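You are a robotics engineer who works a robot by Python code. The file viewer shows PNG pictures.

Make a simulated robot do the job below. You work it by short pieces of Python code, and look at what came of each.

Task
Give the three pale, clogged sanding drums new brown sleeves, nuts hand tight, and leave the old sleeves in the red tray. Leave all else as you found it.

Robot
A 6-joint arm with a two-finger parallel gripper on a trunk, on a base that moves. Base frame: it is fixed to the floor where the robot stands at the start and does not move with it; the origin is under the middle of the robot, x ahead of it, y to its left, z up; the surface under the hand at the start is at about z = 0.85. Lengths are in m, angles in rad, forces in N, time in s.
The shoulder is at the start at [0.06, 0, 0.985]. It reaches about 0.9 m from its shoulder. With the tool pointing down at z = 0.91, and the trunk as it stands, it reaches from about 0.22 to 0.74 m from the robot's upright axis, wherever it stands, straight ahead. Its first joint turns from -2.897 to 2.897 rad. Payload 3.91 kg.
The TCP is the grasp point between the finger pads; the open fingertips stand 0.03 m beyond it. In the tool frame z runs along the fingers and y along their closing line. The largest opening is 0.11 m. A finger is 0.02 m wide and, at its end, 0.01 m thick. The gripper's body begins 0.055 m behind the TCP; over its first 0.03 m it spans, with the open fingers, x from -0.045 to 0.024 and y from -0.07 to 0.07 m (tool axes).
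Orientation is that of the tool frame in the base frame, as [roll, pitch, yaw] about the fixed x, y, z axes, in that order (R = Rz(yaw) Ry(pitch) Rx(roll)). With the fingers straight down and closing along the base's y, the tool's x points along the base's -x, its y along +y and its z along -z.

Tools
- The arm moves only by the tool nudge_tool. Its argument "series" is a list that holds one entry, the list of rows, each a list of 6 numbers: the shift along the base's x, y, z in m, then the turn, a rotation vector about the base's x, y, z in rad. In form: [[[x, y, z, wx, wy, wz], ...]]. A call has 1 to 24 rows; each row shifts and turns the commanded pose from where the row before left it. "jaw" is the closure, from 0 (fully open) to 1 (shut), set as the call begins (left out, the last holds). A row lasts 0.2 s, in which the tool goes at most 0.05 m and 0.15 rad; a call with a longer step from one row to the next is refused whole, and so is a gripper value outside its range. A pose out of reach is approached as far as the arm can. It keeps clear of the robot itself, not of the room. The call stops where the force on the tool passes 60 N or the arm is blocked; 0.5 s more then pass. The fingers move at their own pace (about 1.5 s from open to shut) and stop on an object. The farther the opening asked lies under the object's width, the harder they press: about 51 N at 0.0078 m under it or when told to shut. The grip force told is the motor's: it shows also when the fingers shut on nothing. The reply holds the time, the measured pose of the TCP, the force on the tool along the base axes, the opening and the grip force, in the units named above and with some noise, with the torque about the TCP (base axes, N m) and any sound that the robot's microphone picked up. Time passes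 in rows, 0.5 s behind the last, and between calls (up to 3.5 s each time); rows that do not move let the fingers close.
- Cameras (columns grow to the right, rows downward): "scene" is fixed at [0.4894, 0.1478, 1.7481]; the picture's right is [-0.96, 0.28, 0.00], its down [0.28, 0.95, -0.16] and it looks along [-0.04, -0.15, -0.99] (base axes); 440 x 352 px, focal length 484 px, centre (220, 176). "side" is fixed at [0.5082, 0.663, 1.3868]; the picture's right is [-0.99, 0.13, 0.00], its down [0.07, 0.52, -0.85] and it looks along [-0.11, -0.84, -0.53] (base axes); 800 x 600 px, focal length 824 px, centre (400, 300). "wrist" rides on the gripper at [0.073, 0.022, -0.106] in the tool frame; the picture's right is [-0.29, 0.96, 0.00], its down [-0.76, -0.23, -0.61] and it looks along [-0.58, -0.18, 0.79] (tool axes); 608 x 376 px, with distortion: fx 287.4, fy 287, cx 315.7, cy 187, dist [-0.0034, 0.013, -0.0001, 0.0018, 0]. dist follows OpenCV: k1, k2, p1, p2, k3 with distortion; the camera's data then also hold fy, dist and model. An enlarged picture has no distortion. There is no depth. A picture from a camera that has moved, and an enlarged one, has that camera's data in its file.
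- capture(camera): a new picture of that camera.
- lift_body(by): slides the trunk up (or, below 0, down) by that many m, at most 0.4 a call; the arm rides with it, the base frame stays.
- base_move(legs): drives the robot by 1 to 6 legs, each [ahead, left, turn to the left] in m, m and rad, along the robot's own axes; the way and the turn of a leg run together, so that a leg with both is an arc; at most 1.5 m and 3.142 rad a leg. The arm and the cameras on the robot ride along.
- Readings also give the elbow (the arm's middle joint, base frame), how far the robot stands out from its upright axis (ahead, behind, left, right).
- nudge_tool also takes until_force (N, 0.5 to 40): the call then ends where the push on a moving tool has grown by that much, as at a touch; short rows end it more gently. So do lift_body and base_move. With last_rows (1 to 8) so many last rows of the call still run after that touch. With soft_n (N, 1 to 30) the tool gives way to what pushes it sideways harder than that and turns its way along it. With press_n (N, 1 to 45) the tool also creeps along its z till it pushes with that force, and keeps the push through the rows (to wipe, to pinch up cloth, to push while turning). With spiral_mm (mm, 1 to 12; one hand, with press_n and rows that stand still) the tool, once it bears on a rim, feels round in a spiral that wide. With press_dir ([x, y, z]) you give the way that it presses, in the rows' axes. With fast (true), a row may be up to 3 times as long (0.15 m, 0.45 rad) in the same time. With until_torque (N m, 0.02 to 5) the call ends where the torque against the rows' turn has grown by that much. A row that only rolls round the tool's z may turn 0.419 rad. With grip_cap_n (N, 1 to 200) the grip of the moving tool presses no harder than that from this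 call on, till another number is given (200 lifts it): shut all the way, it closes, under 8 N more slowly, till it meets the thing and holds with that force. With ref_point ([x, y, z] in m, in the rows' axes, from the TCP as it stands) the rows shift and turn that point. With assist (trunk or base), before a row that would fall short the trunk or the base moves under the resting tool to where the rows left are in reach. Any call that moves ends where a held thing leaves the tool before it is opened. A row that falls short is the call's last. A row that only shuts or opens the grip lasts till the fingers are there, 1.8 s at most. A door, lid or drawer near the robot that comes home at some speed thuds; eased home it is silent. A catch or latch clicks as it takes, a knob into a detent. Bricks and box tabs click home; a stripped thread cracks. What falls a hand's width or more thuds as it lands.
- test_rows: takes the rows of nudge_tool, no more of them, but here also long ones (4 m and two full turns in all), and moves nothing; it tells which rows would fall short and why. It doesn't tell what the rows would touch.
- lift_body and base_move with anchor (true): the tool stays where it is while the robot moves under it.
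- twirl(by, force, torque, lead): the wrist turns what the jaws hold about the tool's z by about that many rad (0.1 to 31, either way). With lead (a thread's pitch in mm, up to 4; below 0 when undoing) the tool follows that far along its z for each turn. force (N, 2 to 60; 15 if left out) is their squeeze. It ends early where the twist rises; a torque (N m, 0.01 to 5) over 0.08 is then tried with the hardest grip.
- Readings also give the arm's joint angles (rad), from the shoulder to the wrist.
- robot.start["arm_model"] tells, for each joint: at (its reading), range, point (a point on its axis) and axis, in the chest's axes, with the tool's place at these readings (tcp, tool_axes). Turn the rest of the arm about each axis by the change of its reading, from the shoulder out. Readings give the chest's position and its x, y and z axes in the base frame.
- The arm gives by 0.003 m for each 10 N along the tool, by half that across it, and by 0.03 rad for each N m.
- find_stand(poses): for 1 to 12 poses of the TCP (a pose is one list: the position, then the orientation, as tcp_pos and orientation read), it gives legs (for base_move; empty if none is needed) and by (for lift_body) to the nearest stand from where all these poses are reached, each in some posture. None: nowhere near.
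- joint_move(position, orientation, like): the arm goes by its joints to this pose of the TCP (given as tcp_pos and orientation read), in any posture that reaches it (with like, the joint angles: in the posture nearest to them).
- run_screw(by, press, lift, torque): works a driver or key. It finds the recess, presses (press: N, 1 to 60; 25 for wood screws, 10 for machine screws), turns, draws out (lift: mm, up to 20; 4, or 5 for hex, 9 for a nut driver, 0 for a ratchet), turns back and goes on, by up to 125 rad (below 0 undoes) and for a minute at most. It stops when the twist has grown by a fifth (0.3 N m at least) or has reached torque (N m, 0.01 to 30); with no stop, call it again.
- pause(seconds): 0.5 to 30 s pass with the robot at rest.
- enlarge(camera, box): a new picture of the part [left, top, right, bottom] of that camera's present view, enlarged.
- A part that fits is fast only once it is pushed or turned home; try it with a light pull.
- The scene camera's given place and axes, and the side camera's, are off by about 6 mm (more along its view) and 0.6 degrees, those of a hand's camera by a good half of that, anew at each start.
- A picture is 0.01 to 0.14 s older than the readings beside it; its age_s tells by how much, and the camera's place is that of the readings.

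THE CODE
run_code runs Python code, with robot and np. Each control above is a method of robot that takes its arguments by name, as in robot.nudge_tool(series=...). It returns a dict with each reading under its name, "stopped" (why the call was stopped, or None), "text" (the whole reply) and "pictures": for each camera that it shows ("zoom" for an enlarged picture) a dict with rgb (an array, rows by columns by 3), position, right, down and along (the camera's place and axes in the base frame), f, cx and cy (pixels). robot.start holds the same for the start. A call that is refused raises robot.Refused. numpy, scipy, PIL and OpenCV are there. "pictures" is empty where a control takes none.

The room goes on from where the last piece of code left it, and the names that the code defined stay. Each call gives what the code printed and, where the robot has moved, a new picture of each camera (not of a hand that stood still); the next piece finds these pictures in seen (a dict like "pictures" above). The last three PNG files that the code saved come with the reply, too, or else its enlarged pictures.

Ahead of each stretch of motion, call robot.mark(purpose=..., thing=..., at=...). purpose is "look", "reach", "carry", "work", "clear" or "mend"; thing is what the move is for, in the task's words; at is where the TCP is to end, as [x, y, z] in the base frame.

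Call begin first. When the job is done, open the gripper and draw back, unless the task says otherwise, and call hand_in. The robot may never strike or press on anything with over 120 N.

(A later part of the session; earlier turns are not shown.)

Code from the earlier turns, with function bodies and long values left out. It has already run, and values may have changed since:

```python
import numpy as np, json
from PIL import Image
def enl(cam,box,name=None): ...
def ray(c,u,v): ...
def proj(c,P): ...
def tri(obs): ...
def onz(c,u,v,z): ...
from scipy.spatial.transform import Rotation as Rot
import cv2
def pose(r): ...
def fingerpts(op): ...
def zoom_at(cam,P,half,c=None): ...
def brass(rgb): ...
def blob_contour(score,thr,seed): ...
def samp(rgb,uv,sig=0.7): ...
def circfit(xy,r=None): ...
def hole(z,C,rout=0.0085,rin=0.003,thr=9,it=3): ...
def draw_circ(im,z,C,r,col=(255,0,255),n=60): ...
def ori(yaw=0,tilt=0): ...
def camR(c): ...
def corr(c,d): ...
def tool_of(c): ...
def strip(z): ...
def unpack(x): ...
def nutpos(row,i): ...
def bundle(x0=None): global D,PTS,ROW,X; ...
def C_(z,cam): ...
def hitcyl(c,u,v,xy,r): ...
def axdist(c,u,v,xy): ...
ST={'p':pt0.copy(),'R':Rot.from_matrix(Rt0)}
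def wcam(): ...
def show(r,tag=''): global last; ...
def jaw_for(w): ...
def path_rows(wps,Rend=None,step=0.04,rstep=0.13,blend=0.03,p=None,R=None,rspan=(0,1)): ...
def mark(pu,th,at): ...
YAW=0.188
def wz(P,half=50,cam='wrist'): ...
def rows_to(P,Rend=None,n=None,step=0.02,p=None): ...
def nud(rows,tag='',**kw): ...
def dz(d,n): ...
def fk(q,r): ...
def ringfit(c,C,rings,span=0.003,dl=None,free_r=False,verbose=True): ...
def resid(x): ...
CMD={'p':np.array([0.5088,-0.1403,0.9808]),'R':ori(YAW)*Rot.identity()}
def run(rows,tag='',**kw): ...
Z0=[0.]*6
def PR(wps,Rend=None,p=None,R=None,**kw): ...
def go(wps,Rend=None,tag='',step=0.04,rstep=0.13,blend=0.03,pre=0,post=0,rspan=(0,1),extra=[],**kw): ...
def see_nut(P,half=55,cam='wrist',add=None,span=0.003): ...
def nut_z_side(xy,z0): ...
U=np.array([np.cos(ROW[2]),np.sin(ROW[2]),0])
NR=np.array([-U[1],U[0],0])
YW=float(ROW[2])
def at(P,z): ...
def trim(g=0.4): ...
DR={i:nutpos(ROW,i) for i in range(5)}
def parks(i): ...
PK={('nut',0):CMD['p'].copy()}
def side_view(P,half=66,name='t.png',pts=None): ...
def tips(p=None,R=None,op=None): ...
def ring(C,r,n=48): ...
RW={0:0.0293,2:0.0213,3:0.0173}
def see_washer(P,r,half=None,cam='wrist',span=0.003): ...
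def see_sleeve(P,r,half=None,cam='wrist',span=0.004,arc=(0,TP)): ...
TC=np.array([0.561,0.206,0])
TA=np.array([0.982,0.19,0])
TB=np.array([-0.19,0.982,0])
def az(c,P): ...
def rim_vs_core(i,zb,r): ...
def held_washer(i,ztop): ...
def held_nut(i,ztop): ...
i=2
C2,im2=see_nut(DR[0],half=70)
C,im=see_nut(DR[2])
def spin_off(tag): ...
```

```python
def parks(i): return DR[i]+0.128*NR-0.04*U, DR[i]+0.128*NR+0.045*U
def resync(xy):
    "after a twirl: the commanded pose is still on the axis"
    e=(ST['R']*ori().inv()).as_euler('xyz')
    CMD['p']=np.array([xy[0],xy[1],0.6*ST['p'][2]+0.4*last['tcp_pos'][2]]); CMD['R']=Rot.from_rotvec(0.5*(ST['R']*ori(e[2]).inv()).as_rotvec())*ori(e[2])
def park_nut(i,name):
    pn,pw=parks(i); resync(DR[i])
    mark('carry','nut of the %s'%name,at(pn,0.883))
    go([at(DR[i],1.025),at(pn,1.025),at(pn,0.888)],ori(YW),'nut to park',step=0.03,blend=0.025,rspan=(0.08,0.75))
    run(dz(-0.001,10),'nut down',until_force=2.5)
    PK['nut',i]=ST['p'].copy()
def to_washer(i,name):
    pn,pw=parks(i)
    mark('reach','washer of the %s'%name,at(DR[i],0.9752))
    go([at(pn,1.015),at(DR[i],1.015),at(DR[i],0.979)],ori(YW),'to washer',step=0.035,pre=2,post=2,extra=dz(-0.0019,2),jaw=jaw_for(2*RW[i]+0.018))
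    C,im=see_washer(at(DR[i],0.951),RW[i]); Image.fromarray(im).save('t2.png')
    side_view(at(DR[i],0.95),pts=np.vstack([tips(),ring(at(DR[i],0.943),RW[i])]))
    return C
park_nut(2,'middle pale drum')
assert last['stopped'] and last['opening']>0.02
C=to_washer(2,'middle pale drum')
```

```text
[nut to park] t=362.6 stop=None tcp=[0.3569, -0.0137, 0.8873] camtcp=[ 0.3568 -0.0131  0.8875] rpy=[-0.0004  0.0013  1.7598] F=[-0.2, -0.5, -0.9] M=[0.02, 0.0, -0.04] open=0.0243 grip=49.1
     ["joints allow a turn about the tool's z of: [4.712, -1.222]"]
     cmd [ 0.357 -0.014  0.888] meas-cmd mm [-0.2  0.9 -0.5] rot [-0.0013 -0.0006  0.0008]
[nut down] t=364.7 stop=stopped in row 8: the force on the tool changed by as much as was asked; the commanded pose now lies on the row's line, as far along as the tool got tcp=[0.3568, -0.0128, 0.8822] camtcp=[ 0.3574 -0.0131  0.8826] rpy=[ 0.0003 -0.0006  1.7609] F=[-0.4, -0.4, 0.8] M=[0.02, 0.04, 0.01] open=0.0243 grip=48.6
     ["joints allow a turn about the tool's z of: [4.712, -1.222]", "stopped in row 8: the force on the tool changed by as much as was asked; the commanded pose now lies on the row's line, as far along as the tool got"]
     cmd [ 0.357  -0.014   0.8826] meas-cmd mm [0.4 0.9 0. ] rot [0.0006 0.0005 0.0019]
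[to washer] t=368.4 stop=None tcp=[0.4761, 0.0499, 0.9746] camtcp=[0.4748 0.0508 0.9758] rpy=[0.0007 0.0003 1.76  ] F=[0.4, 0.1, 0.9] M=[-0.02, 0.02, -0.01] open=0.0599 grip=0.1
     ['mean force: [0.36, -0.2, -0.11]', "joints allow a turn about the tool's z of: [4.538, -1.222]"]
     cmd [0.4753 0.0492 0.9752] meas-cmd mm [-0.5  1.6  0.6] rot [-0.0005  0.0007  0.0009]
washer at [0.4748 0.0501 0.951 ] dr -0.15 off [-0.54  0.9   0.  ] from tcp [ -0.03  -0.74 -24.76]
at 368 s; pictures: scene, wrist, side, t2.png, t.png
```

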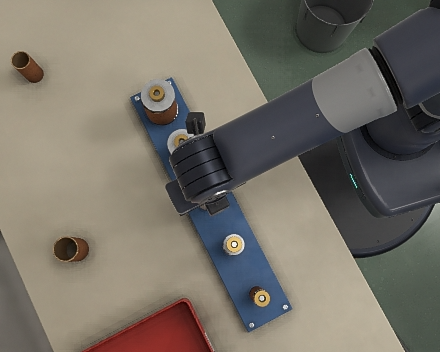

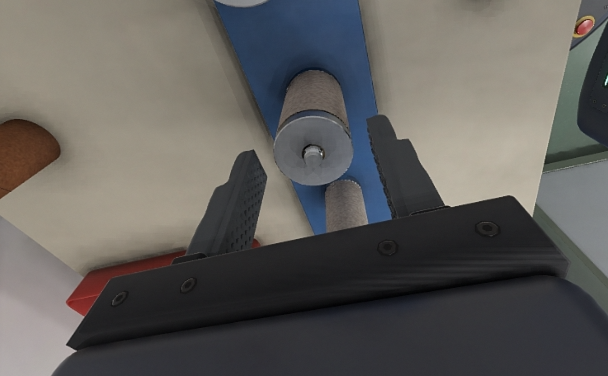

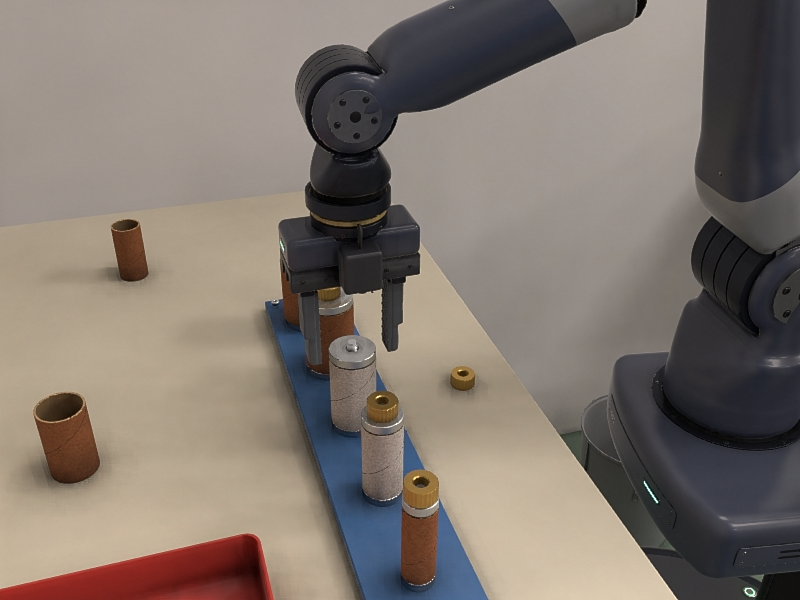

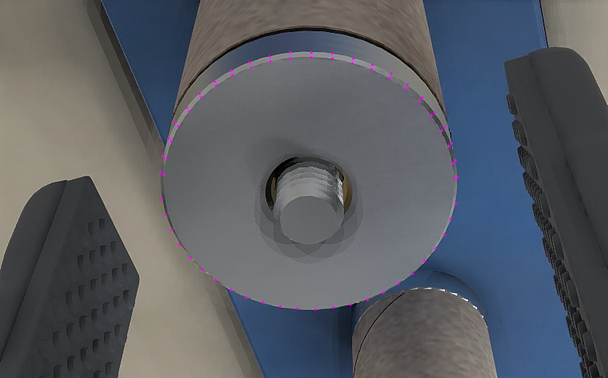

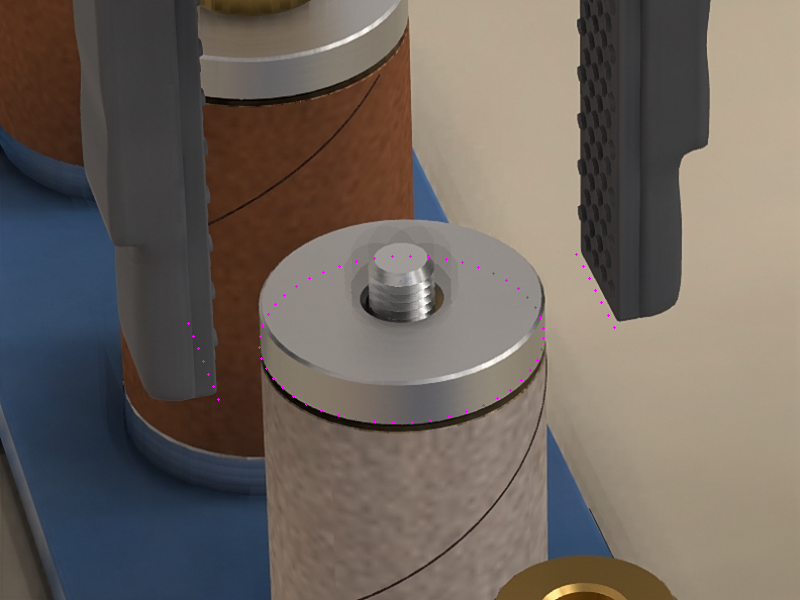

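```python
def close_on(P,R,w,cap,tag):
    "last trim and shut; waits for the grip"
    n=int(np.ceil((last['opening']-w)/0.027/0.2))+1
    go([P],R,tag,post=n,jaw=1.0,grip_cap_n=cap)
    if last['grasp_force']<4: run([Z0]*2,'wait for grip')
    assert abs(last['opening']-w)<0.003 and last['grasp_force']>4,(last['opening'],last['grasp_force'])
def park_washer(i,name):
    pn,pw=parks(i)
    close_on(at(CMD['p'],0.975),ori(YW),2*RW[i],20,'grip washer')
    mark('carry','washer of the %s'%name,at(pw,0.8835))
    rows=dz(0.003,2)+dz(0.006,2)
    rows+=PR([at(DR[i],1.012),at(pw,1.012),at(pw,0.889)],ori(YW),p=CMD['p']+[0,0,0.018],step=0.03,blend=0.018)
    run(rows,'washer to park'); assert not last['stopped']
    side_view(at(DR[i],0.93),half=100,name='t3.png')
    run(dz(-0.001,10),'washer down',until_force=2.5); assert last['stopped']
def to_old(i,name):
    pn,pw=parks(i)
    mark('reach','old sleeve of the %s'%name,at(DR[i],0.945))
    go([at(pw,1.015),at(DR[i],1.015),at(DR[i],0.9455)],ori(YW),'to old sleeve',step=0.035,pre=2,post=2,jaw=jaw_for(2*RW[i]+0.02))
    C,im=see_sleeve(at(DR[i],0.9415),RW[i]); Image.fromarray(im).save('t.png'); return C
park_washer(2,'middle pale drum')
C=to_old(2,'middle pale drum')
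```

```text
[grip washer] t=370.9 stop=None tcp=[0.4765, 0.0494, 0.9741] camtcp=[0.4756 0.0495 0.975 ] rpy=[ 0.0028 -0.0028  1.7594] F=[-0.3, 0.8, 1.6] M=[0.04, 0.03, 0.01] open=0.042 grip=18.1
     ['mean force: [-0.47, 0.38, 1.45]', "joints allow a turn about the tool's z of: [4.538, -1.222]"]
     cmd [0.4753 0.0492 0.975 ] meas-cmd mm [0.3 0.3 0. ] rot [0.0022 0.0032 0.0004]
[washer to park] t=374.2 stop=None tcp=[0.3405, 0.0712, 0.8889] camtcp=[0.3402 0.0716 0.8888] rpy=[ 0.0022 -0.0028  1.7594] F=[-0.8, -0.4, -1.2] M=[0.0, 0.01, -0.02] open=0.042 grip=18.0
     ["joints allow a turn about the tool's z of: [4.538, -1.396]"]
     cmd [0.3411 0.0695 0.889 ] meas-cmd mm [-0.9  2.2 -0.2] rot [0.0023 0.0027 0.0003]
[washer down] t=376.2 stop=stopped in row 7: the force on the tool changed by as much as was asked; the commanded pose now lies on the row's line, as far along as the tool got tcp=[0.3403, 0.0712, 0.8816] camtcp=[0.3401 0.0705 0.8831] rpy=[ 0.0004 -0.0019  1.7599] F=[-0.2, 0.9, 0.4] M=[0.05, 0.0, 0.0] open=0.042 grip=18.0
     ["joints allow a turn about the tool's z of: [4.538, -1.396]", "stopped in row 7: the force on the tool changed by as much as was asked; the commanded pose now lies on the row's line, as far along as the tool got"]
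     cmd [0.3411 0.0695 0.8831] meas-cmd mm [-1.1  1.   0. ] rot [0.0018 0.0008 0.0009]
[to old sleeve] t=379.7 stop=None tcp=[0.4729, 0.0521, 0.944] camtcp=[0.4718 0.0519 0.9465] rpy=[ 0.0031 -0.002   1.7598] F=[0.3, 0.3, 0.1] M=[0.0, -0.02, -0.05] open=0.0631 grip=0.1
     ['mean force: [-0.05, -0.29, -0.46]', "joints allow a turn about the tool's z of: [4.538, -1.222]"]
     cmd [0.4753 0.0492 0.9455] meas-cmd mm [-3.5  2.7  1. ] rot [0.0014 0.0034 0.0007]
sleeve at [0.4741 0.0506 0.9415] dr 0.37 off [-1.18  1.43  0.  ] from tcp [ 2.31 -1.29 -4.98]
at 380 s; pictures: scene, wrist, side, t3.png, t.png
```

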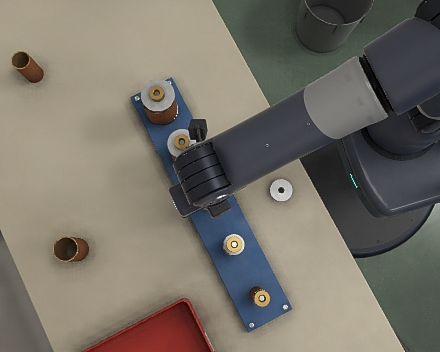

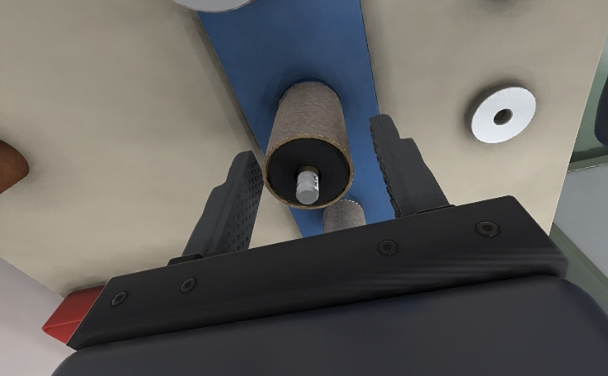

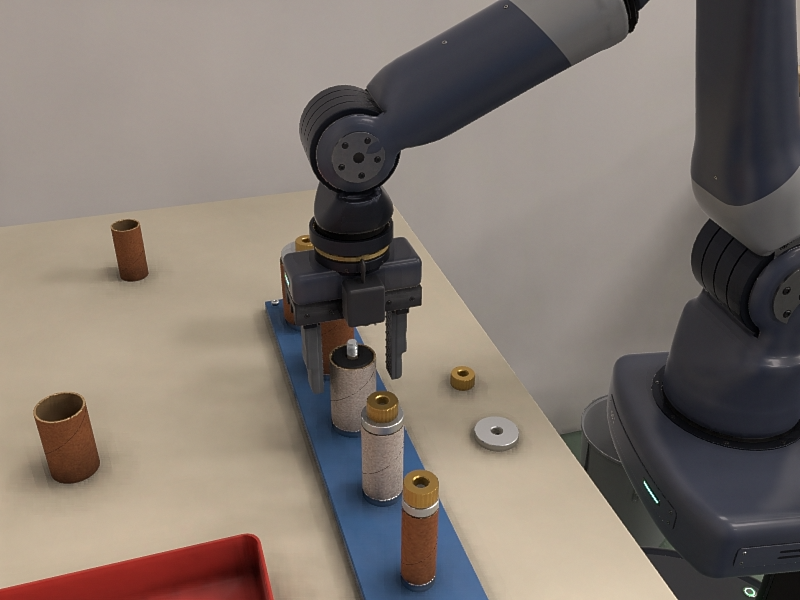

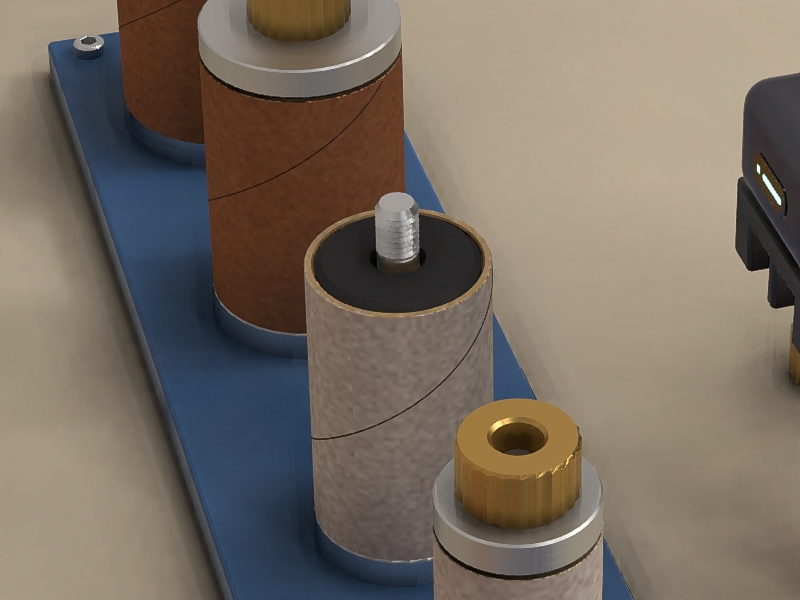

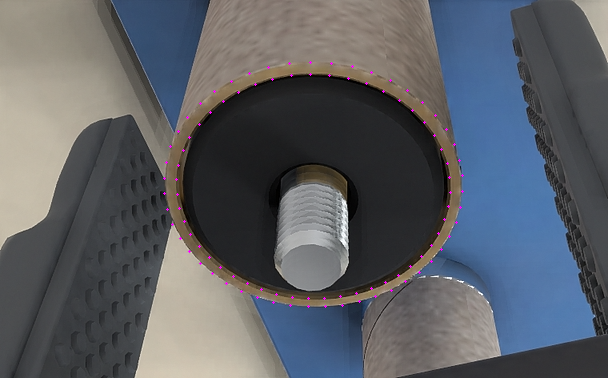

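```python
CMD['p']=np.array([0.4731,0.0513,0.945]); CMD['R']=Rot.from_rotvec([0.0015,0.002,0.0005])*CMD['R']
close_on(at(DR[2],0.9455),ori(YW),2*RW[2],16,'grip old3')
C,im=see_sleeve(at(DR[2],0.9415),RW[2])
mark('work','old sleeve of the middle pale drum',at(DR[2],1.05))
run(dz(0.002,2)+dz(0.005,5),'pull old3',until_force=15)
c=side_view(at(DR[2],0.93),half=100)
```

```text
[grip old3] t=381.4 stop=None tcp=[0.4756, 0.05, 0.9452] camtcp=[0.4753 0.0496 0.9465] rpy=[0.0005 0.0033 1.7584] F=[0.7, 0.4, 0.0] M=[-0.01, 0.01, 0.01] open=0.0428 grip=12.0
     ['mean force: [-0.05, -0.23, -0.23]', "joints allow a turn about the tool's z of: [4.538, -1.222]"]
     cmd [0.4753 0.0492 0.9455] meas-cmd mm [-0.   0.4  1. ] rot [-0.0033 -0.0002 -0.0006]
sleeve at [0.4751 0.0502 0.9415] dr 0.13 off [-0.17  0.95  0.  ] from tcp [-0.16  0.53 -5.05]
[pull old3] t=383.3 stop=None tcp=[0.478, 0.0489, 0.9758] camtcp=[0.4756 0.0484 0.9765] rpy=[0.0008 0.0038 1.761 ] F=[-0.3, 0.1, 0.4] M=[-0.03, 0.03, 0.0] open=0.0424 grip=14.7
     ["joints allow a turn about the tool's z of: [4.538, -1.222]"]
     cmd [0.4753 0.0492 0.9745] meas-cmd mm [ 0.3 -0.8  2. ] rot [-0.0039  0.      0.0019]
at 383 s; pictures: scene, wrist, side, t.png
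```

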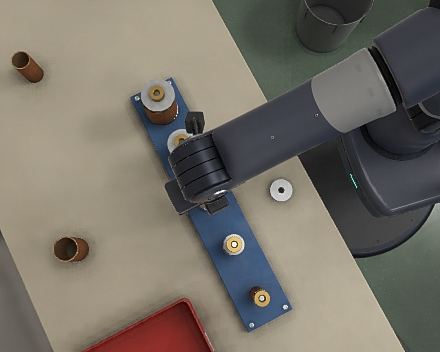

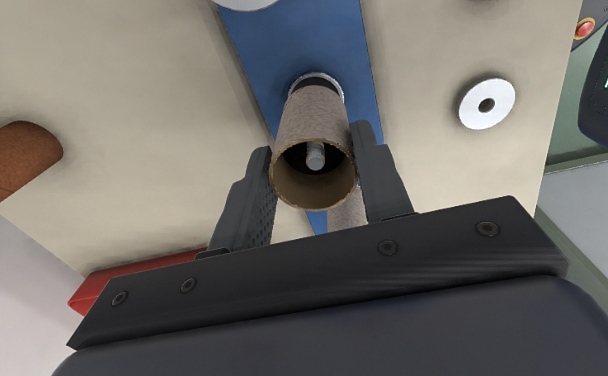

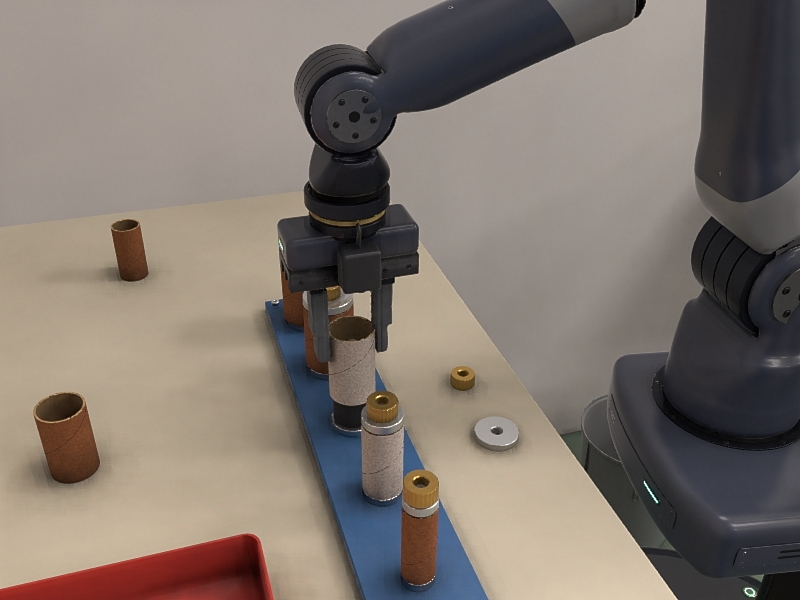

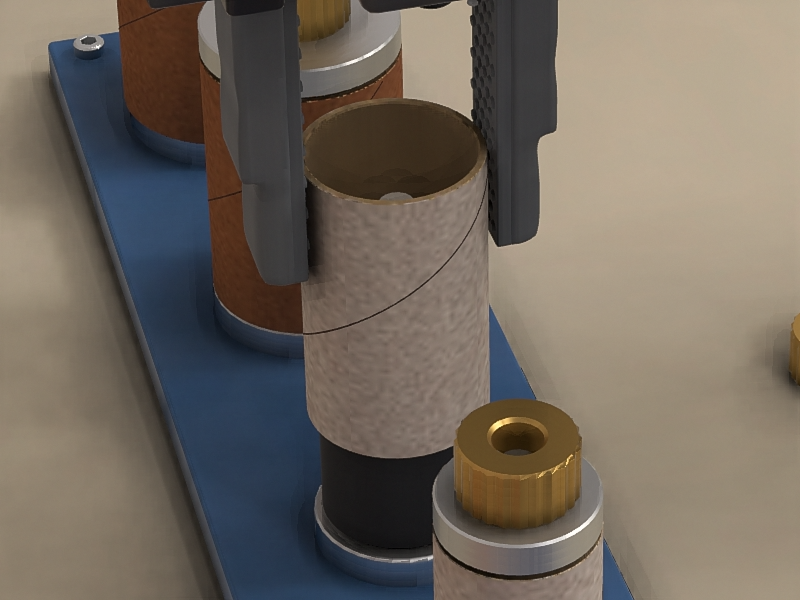

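```python
t3=TC+0.112*TA+0.062*TB; t4=TC+0.046*TA+0.066*TB
def old_to_tray(i,name,t,Rend):
    mark('carry','old sleeve of the %s'%name,at(t,0.93))
    up=1.02-CMD['p'][2]
    rows=dz(up/4,4)
    mid=0.55*DR[i]+0.45*t
    rows+=PR([at(DR[i],1.06),at(mid,1.058),at(t,0.985),at(t,0.936)],Rend,p=at(CMD['p'],1.02),step=0.035,blend=0.025,rspan=(0.06,0.9))
    tr=robot.test_rows(series=[rows])['text']; print(len(rows),tr); assert tr.startswith('every')
    run(rows,'old to tray'); assert not last['stopped']
    run(dz(-0.001,13),'old down',until_force=2.0)
old_to_tray(2,'middle pale drum',t3,ori(YAW))
```

```text
20 every row is in reach
[old to tray] t=388.3 stop=None tcp=[0.663, 0.2874, 0.9376] camtcp=[0.6624 0.2877 0.938 ] rpy=[0.0016 0.0041 0.1857] F=[-0.6, 0.0, -0.2] M=[-0.01, 0.01, 0.02] open=0.0424 grip=14.2
     ["joints allow a turn about the tool's z of: [2.618, -3.142]"]
     cmd [0.6592 0.2882 0.936 ] meas-cmd mm [ 3.2 -0.5  2. ] rot [ 0.0008  0.0043 -0.0023]
[old down] t=390.9 stop=stopped in row 10: the force on the tool changed by as much as was asked; the commanded pose now lies on the row's line, as far along as the tool got tcp=[0.6622, 0.2872, 0.9299] camtcp=[0.6617 0.2861 0.9305] rpy=[0.002  0.0024 0.187 ] F=[-0.4, -0.3, 1.0] M=[-0.02, 0.04, 0.01] open=0.0424 grip=14.9
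     ["joints allow a turn about the tool's z of: [2.618, -3.142]", "stopped in row 10: the force on the tool changed by as much as was asked; the commanded pose now lies on the row's line, as far along as the tool got"]
     cmd [0.6592 0.2882 0.9305] meas-cmd mm [ 2.5 -2.   0. ] rot [ 0.0015  0.0028 -0.001 ]
at 391 s; pictures: scene, wrist, side
```

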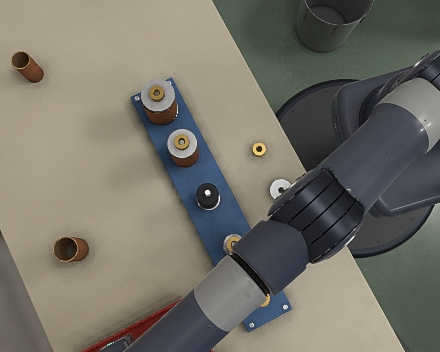

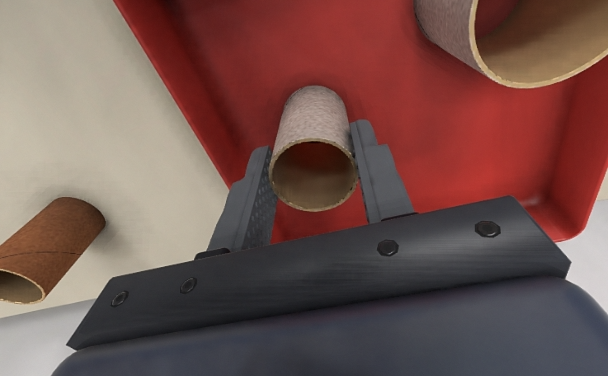

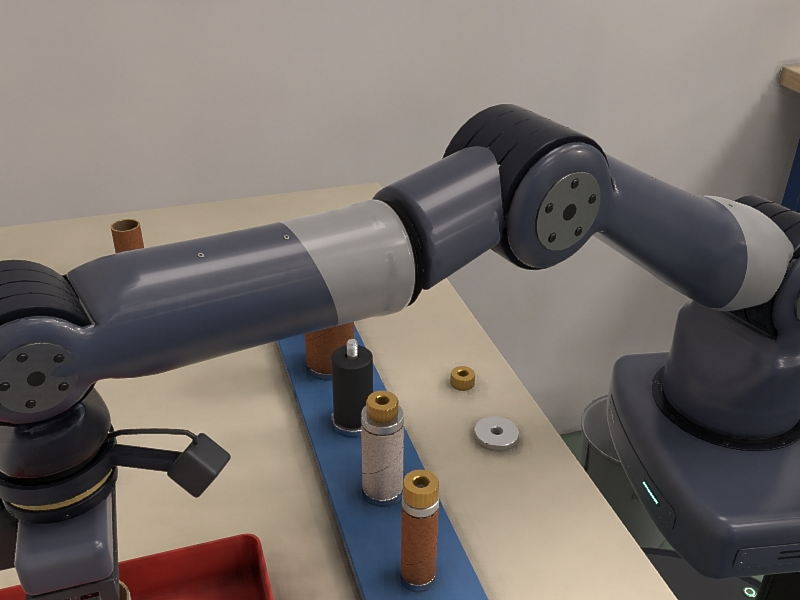

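```python
trim(0.7)
def dirv(yaw): return np.array([np.cos(yaw),np.sin(yaw),0])
def tcp_for(axis,zt,yaw,tilt): return at(axis,zt)-0.017*np.sin(tilt)*dirv(yaw)
N2=np.array([0.7324,0.0695,0.9215]); T2=0.16
g=tcp_for(N2,0.926,YAW,T2)
mark('reach','middle new brown sleeve',g)
rows=[Z0]*2+PR([at(t3,0.982)-[0.006,0,0],g+[-0.008,0,0.056],g+[-0.002,0,0.012]],ori(YAW,T2),step=0.035,blend=0.025,rspan=(0.12,0.7))+[Z0]*2
tr=robot.test_rows(series=[rows])['text']; print(len(rows),tr); assert tr.startswith('every')
run(rows,'to N2',jaw=jaw_for(0.064))
C,im=see_sleeve(N2,RW[2],span=0.006); Image.fromarray(im).save('t.png')
```

```text
15 every row is in reach
[to N2] t=394.2 stop=None tcp=[0.7298, 0.0689, 0.935] camtcp=[0.7303 0.0684 0.9371] rpy=[-0.0028 -0.1621  0.189 ] F=[0.7, -0.4, 0.1] M=[-0.03, -0.05, -0.01] open=0.0644 grip=0.2
     ['mean force: [-0.27, 0.1, -0.08]', "joints allow a turn about the tool's z of: [2.967, -2.793]"]
     cmd [0.7277 0.069  0.938 ] meas-cmd mm [ 2.5 -0.6 -0.9] rot [-0.0024 -0.0026  0.0006]
sleeve at [0.7344 0.0693 0.9215] dr 0.02 off [ 2.   -0.22  0.  ] from tcp [  4.13   0.92 -15.57]
at 394 s; pictures: scene, wrist, side, t.png
```

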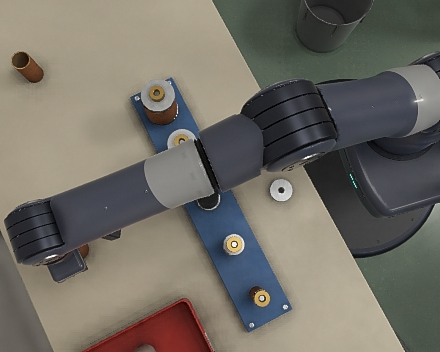

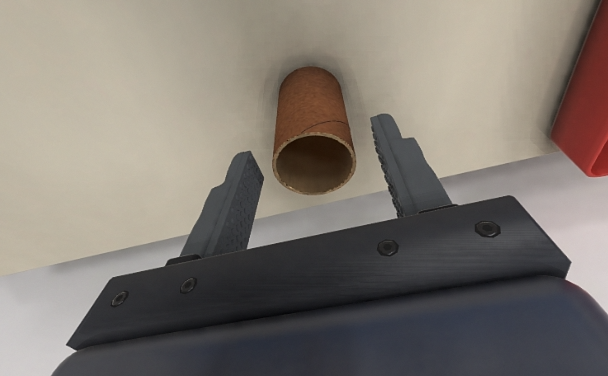

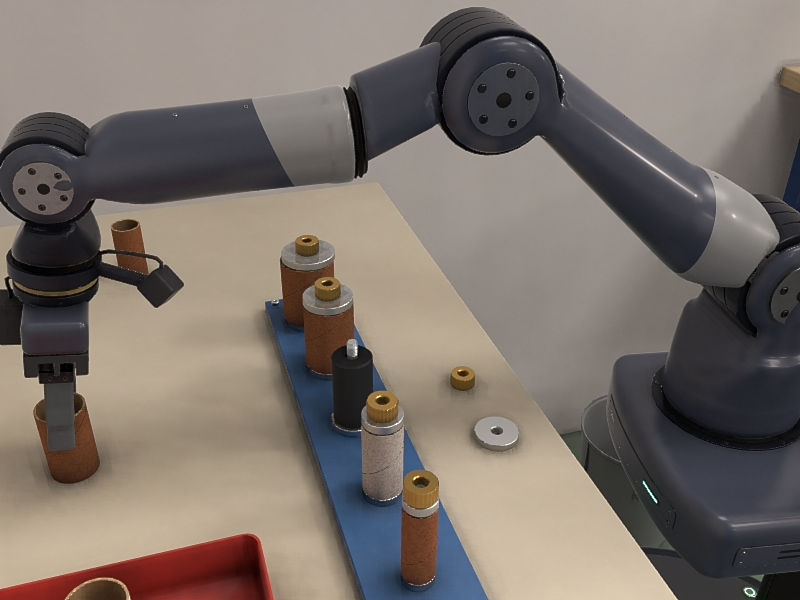

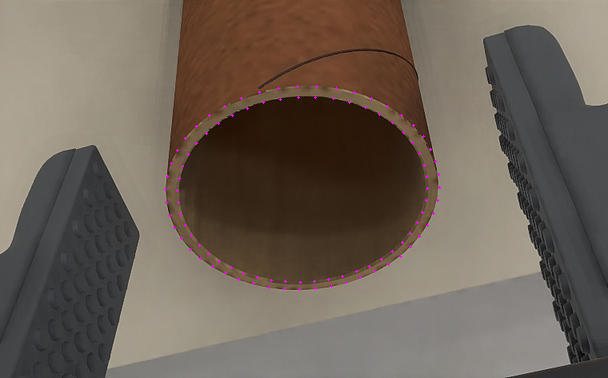

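```python
trim(0.6)
g=tcp_for(C,0.926,YAW,T2)
go([g],ori(YAW,T2),'down N2',step=0.007)
close_on(g,ori(YAW,T2),2*RW[2],18,'grip N2')
C2,im=see_sleeve(at(C,0.9215),RW[2])
off=C2-ST['p']; print('sleeve top from tcp',off)
h=at(DR[2],0.9475+0.0705)-off
mark('carry','middle new brown sleeve',at(h,0.946))
rows=PR([at(g,0.975)-[0.008,0,0],[0.62,0.06,1.06],at(h,1.06),h],ori(YAW,T2),step=0.04,blend=0.03)+[Z0]*3
tr=robot.test_rows(series=[rows])['text']; print(len(rows),tr); assert tr.startswith('every')
run(rows,'N2 over drum')
def rim_vs_core(i,zb,r):
    P=DR[i]
    z,c=wz(at(P,zb+0.006),int(r*2600+22)); a=az(c,P)
    B,dr,im1=ringfit(c,at(P,zb),[(r,0,a+np.pi-1.2,a+np.pi+1.2)],0.005)
    z,c2=wz(at(P,zb),66,'side'); a=az(c2,P)
    B2,dr,im3=ringfit(c2,at(P,zb),[(r,0,a+np.pi-1.45,a+np.pi+1.45)],0.006)
    Q,e=tri([(c,*proj(c,B)[0]),(c2,*proj(c2,B2)[0])])
    for cc,im in((c,im1),(c2,im3)):
        for u,v in proj(cc,np.vstack([ring(at(P,0.9412),r-0.0028,40),ring(at(P,0.8705),r+0.0003,40)])): cv2.circle(im,(int(u),int(v)),1,(0,255,0),-1)
    print('wrist rim',B,'side rim',B2,'both',Q,e,'off mm',((Q-P)*1000)[:2].round(2))
    Image.fromarray(np.hstack([cv2.resize(im1,(965,600)),im3])).save('t.png')
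    return Q
Q=rim_vs_core(2,ST['p'][2]+off[2]-0.0705,0.0213)
```

```text
[down N2] t=395.0 stop=None tcp=[0.7305, 0.0704, 0.9242] camtcp=[0.7305 0.0688 0.9259] rpy=[-0.0024 -0.1607  0.1892] F=[0.5, 0.7, 0.0] M=[-0.02, 0.0, -0.01] open=0.0644 grip=0.0
     ["joints allow a turn about the tool's z of: [2.967, -2.793]"]
     cmd [0.7317 0.0688 0.926 ] meas-cmd mm [-1.2  0.  -0.1] rot [-0.0021 -0.0012  0.0008]
[grip N2] t=398.2 stop=None tcp=[0.7302, 0.0705, 0.9243] camtcp=[0.7303 0.069  0.9259] rpy=[-0.0022 -0.1592  0.1889] F=[-0.3, 0.0, 0.1] M=[-0.01, 0.01, -0.02] open=0.0422 grip=14.7
     ['mean force: [-0.1, -0.05, -0.08]', "joints allow a turn about the tool's z of: [2.967, -2.793]"]
     cmd [0.7317 0.0688 0.926 ] meas-cmd mm [-1.5  0.2 -0.1] rot [-0.0023  0.0004  0.0005]
sleeve at [0.7322 0.0692 0.9215] dr 0.25 off [-2.24 -0.07  0.  ] from tcp [ 1.87  0.24 -4.39]
sleeve top from tcp [ 0.0019  0.0002 -0.0044]
14 every row is in reach
[N2 over drum] t=401.9 stop=None tcp=[0.4708, 0.0479, 1.0241] camtcp=[0.4717 0.0468 1.0234] rpy=[-0.0021 -0.1609  0.1872] F=[-0.1, 0.2, 0.2] M=[0.04, -0.03, -0.03] open=0.0422 grip=15.3
     ['mean force: [0.05, -0.03, -0.15]', "joints allow a turn about the tool's z of: [2.967, -2.793]"]
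     cmd [0.4734 0.049  1.0224] meas-cmd mm [-1.7 -2.1  1.1] rot [-0.0019 -0.0013 -0.0011]
wrist rim [0.4743 0.0471 0.9486] side rim [0.4733 0.0463 0.9486] both [0.4735 0.0472 0.9494] [0.3, 0.3] off mm [-1.78 -1.98]
at 402 s; pictures: scene, wrist, side, t.png
```

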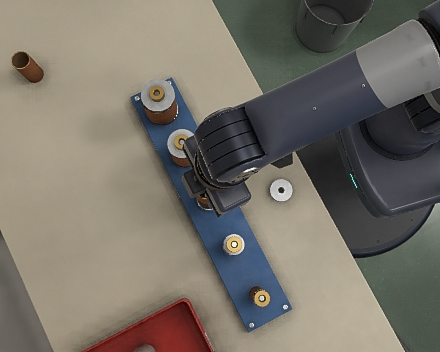

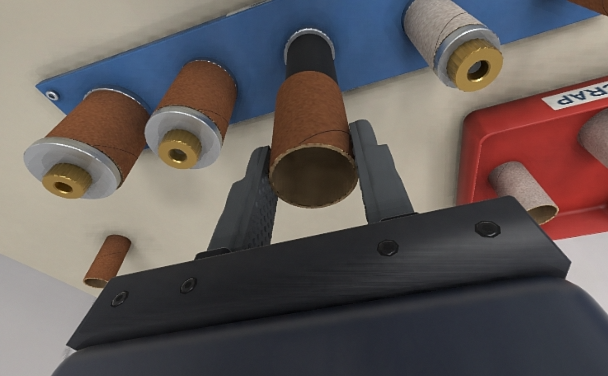

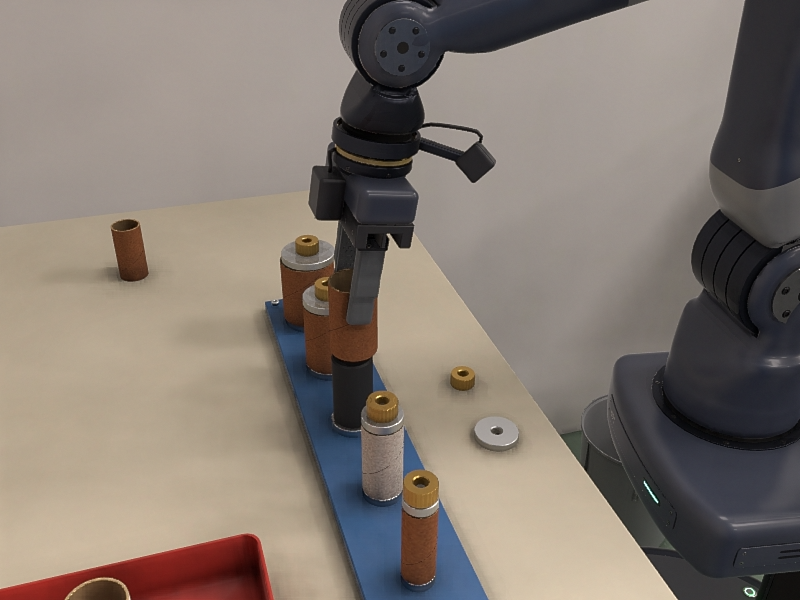

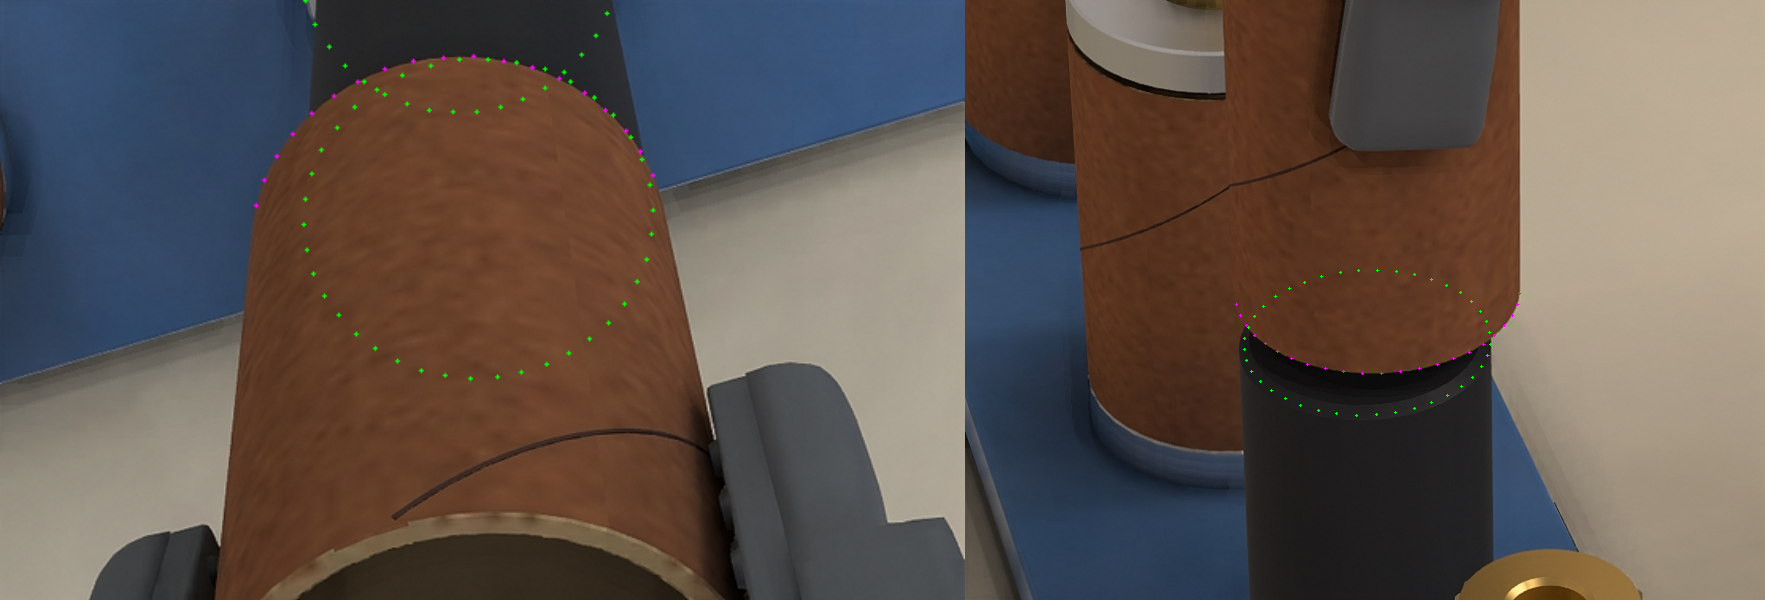

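```python
mark('work','middle new brown sleeve',at(h,0.946))
run([[0.00075,0.00085,-0.002,0.0008,0.0004,0]]*2+[Z0],'align N2')
Q=rim_vs_core(2,Q[2]-0.004,0.0213)
```

```text
[align N2] t=402.8 stop=None tcp=[0.4745, 0.0503, 1.0198] camtcp=[0.474  0.0502 1.0198] rpy=[-0.0008 -0.1593  0.1895] F=[-0.2, 0.7, -0.8] M=[0.01, -0.03, 0.03] open=0.0422 grip=15.5
     ["joints allow a turn about the tool's z of: [2.967, -2.793]"]
     cmd [0.4749 0.0507 1.0184] meas-cmd mm [-0.9 -0.5  1.4] rot [-0.0025 -0.0003  0.0014]
wrist rim [0.4762 0.0505 0.9454] side rim [0.4756 0.0499 0.9454] both [0.4758 0.0506 0.9459] [0.1, 0.1] off mm [0.46 1.35]
at 403 s; pictures: scene, wrist, side, t.png
```

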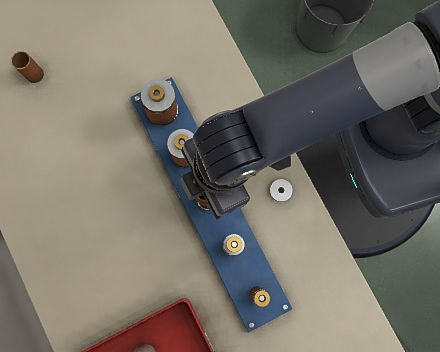

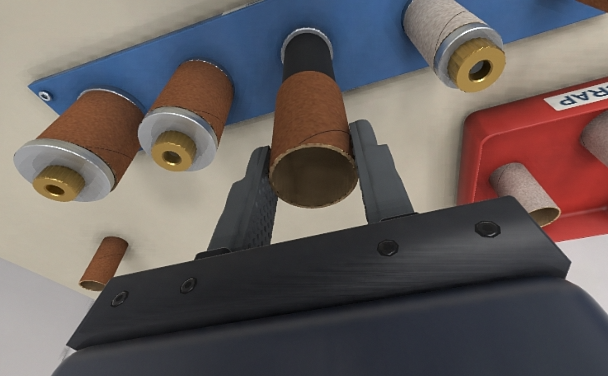

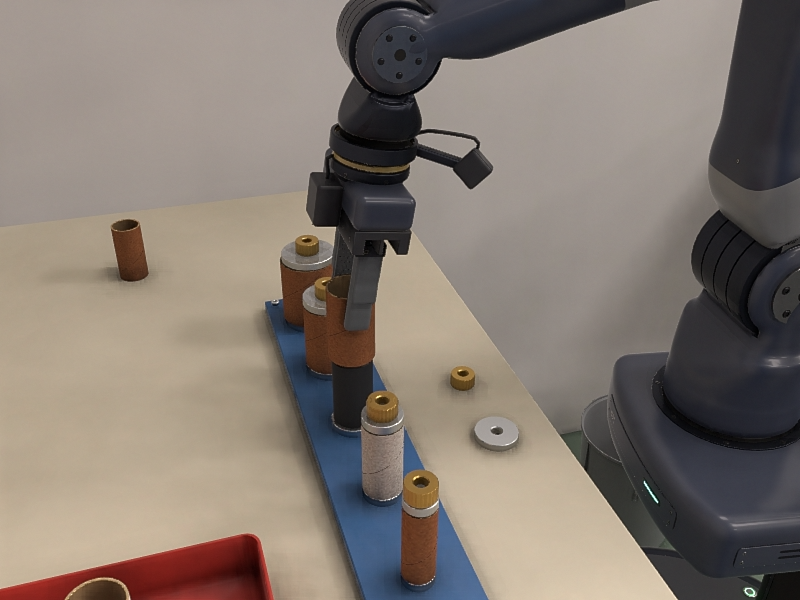

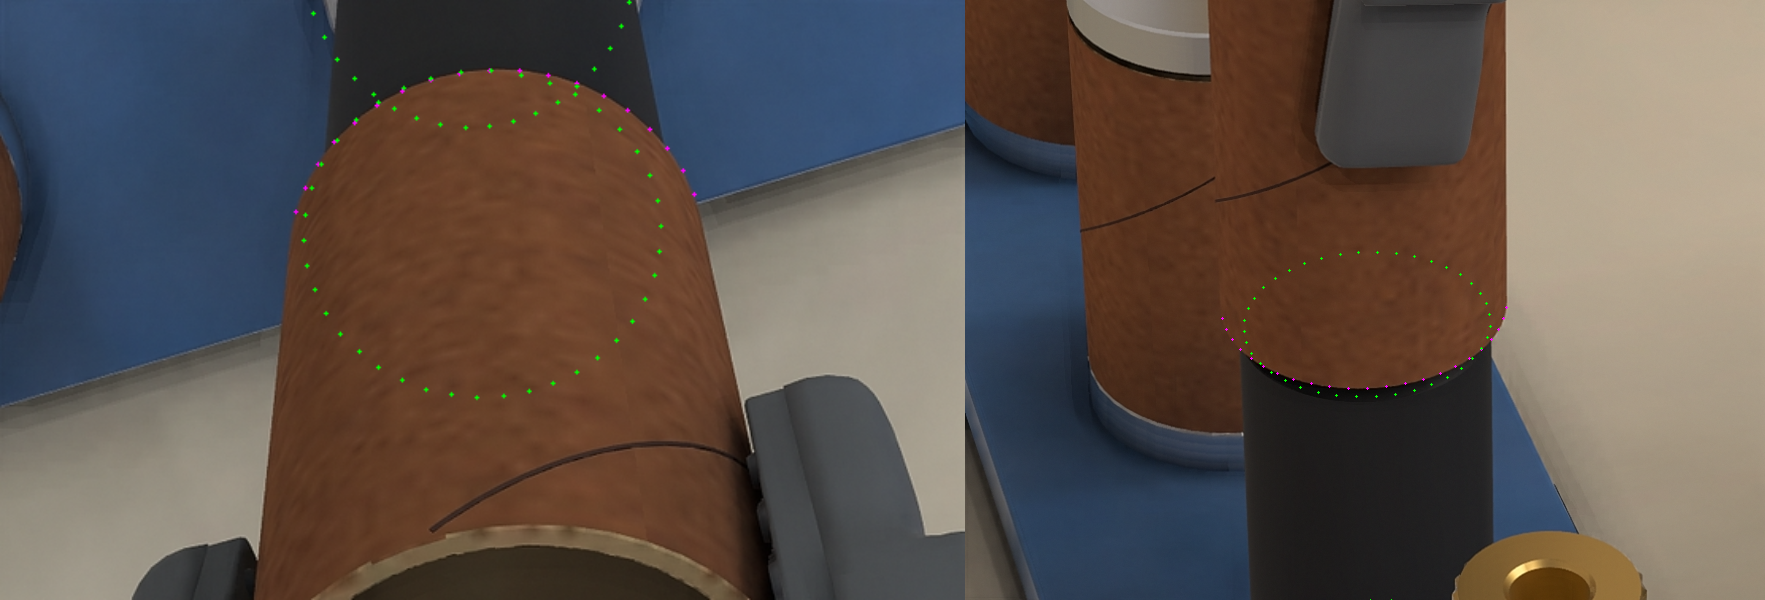

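```python
rows=[[-0.0001,-0.0002,-0.0015,0,0,0]]*2+dz(-0.002,3)+dz(-0.005,12)+dz(-0.0015,7)
run(rows,'slide N2',until_force=6)
c=side_view(at(DR[2],0.915),half=100)
```

```text
[slide N2] t=407.9 stop=stopped in row 23: the force on the tool changed by as much as was asked; the commanded pose now lies on the row's line, as far along as the tool got tcp=[0.4748, 0.0503, 0.9445] camtcp=[0.4742 0.0504 0.9467] rpy=[-0.001  -0.1609  0.1892] F=[0.2, -0.1, 2.4] M=[0.0, 0.02, -0.01] open=0.0421 grip=15.1
     ["joints allow a turn about the tool's z of: [2.967, -2.793]", "stopped in row 23: the force on the tool changed by as much as was asked; the commanded pose now lies on the row's line, as far along as the tool got"]
     cmd [0.4747 0.0503 0.9467] meas-cmd mm [-0.5  0.2  0. ] rot [-0.0024 -0.0019  0.001 ]
at 408 s; pictures: scene, wrist, side, t.png
```

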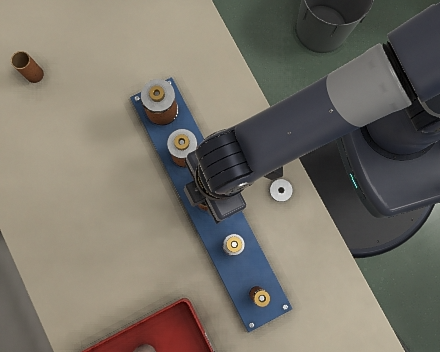

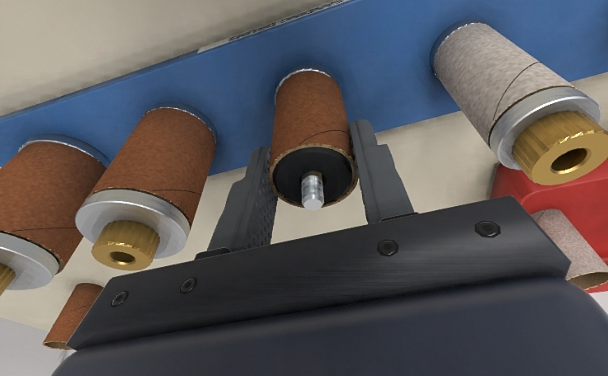

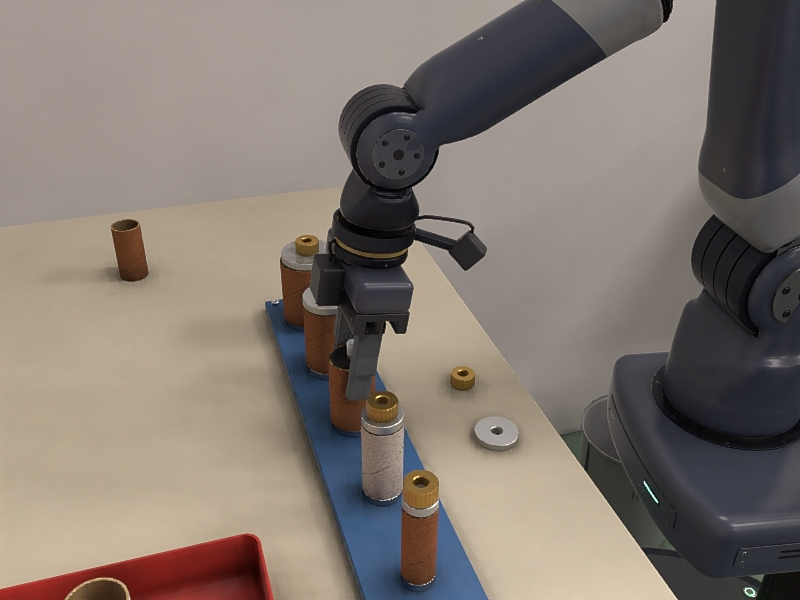

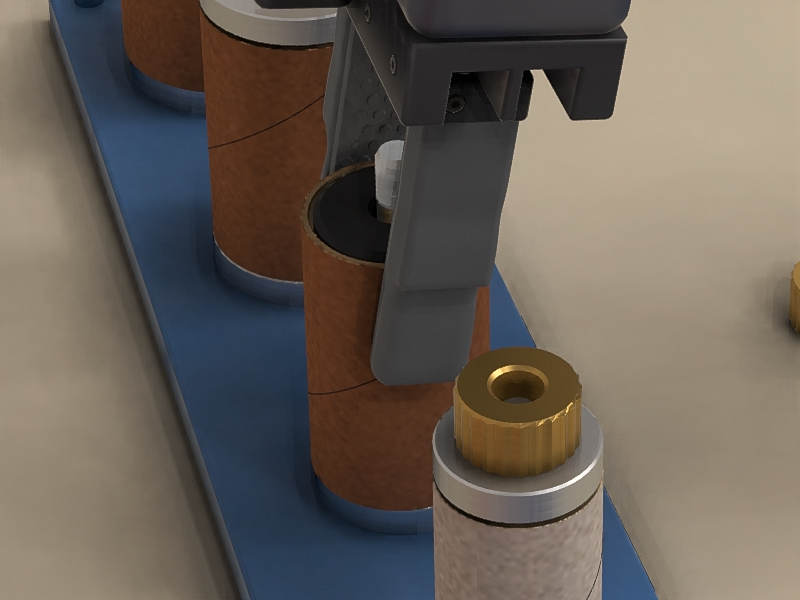

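```python
def fetch_washer(i,name,R):
    pn,pw=parks(i)
    W,im=see_washer(at(pw,0.859),RW[i],half=66,cam='side',span=0.005)
    W=at(W,0.859)-[0.0008,0,0]
    mark('reach','washer of the %s'%name,at(W,0.883))
    go([at(CMD['p'],1.012),at(W,1.012),at(W,0.888)],R,'to washer',step=0.035,pre=2,post=2,jaw=jaw_for(2*RW[i]+0.018),extra=dz(-0.0022,2),rspan=(0.15,0.8))
    W,im=see_washer(W,RW[i]); Image.fromarray(im).save('t.png'); return W
W=fetch_washer(2,'middle drum',ori(YAW))
```

```text
washer at [0.3409 0.0722 0.859 ] dr -0.09 off [-0.27  2.73  0.  ] from tcp [-133.35   21.73  -87.72]
[to washer] t=411.6 stop=None tcp=[0.339, 0.0704, 0.8829] camtcp=[0.3396 0.0709 0.8832] rpy=[-0.0021  0.0013  0.1874] F=[-0.1, -0.6, 0.4] M=[0.01, 0.01, -0.01] open=0.0601 grip=0.1
     ['mean force: [-0.46, 0.22, -0.05]', "joints allow a turn about the tool's z of: [2.967, -2.967]"]
     cmd [0.3401 0.0722 0.8836] meas-cmd mm [-0.5 -1.3 -0.4] rot [-0.0023  0.0009 -0.0006]
washer at [0.3401 0.0715 0.859 ] dr -0.19 off [ 0.02 -0.65  0.  ] from tcp [  0.52   0.66 -24.25]
at 412 s; pictures: scene, wrist, side, t.png
```

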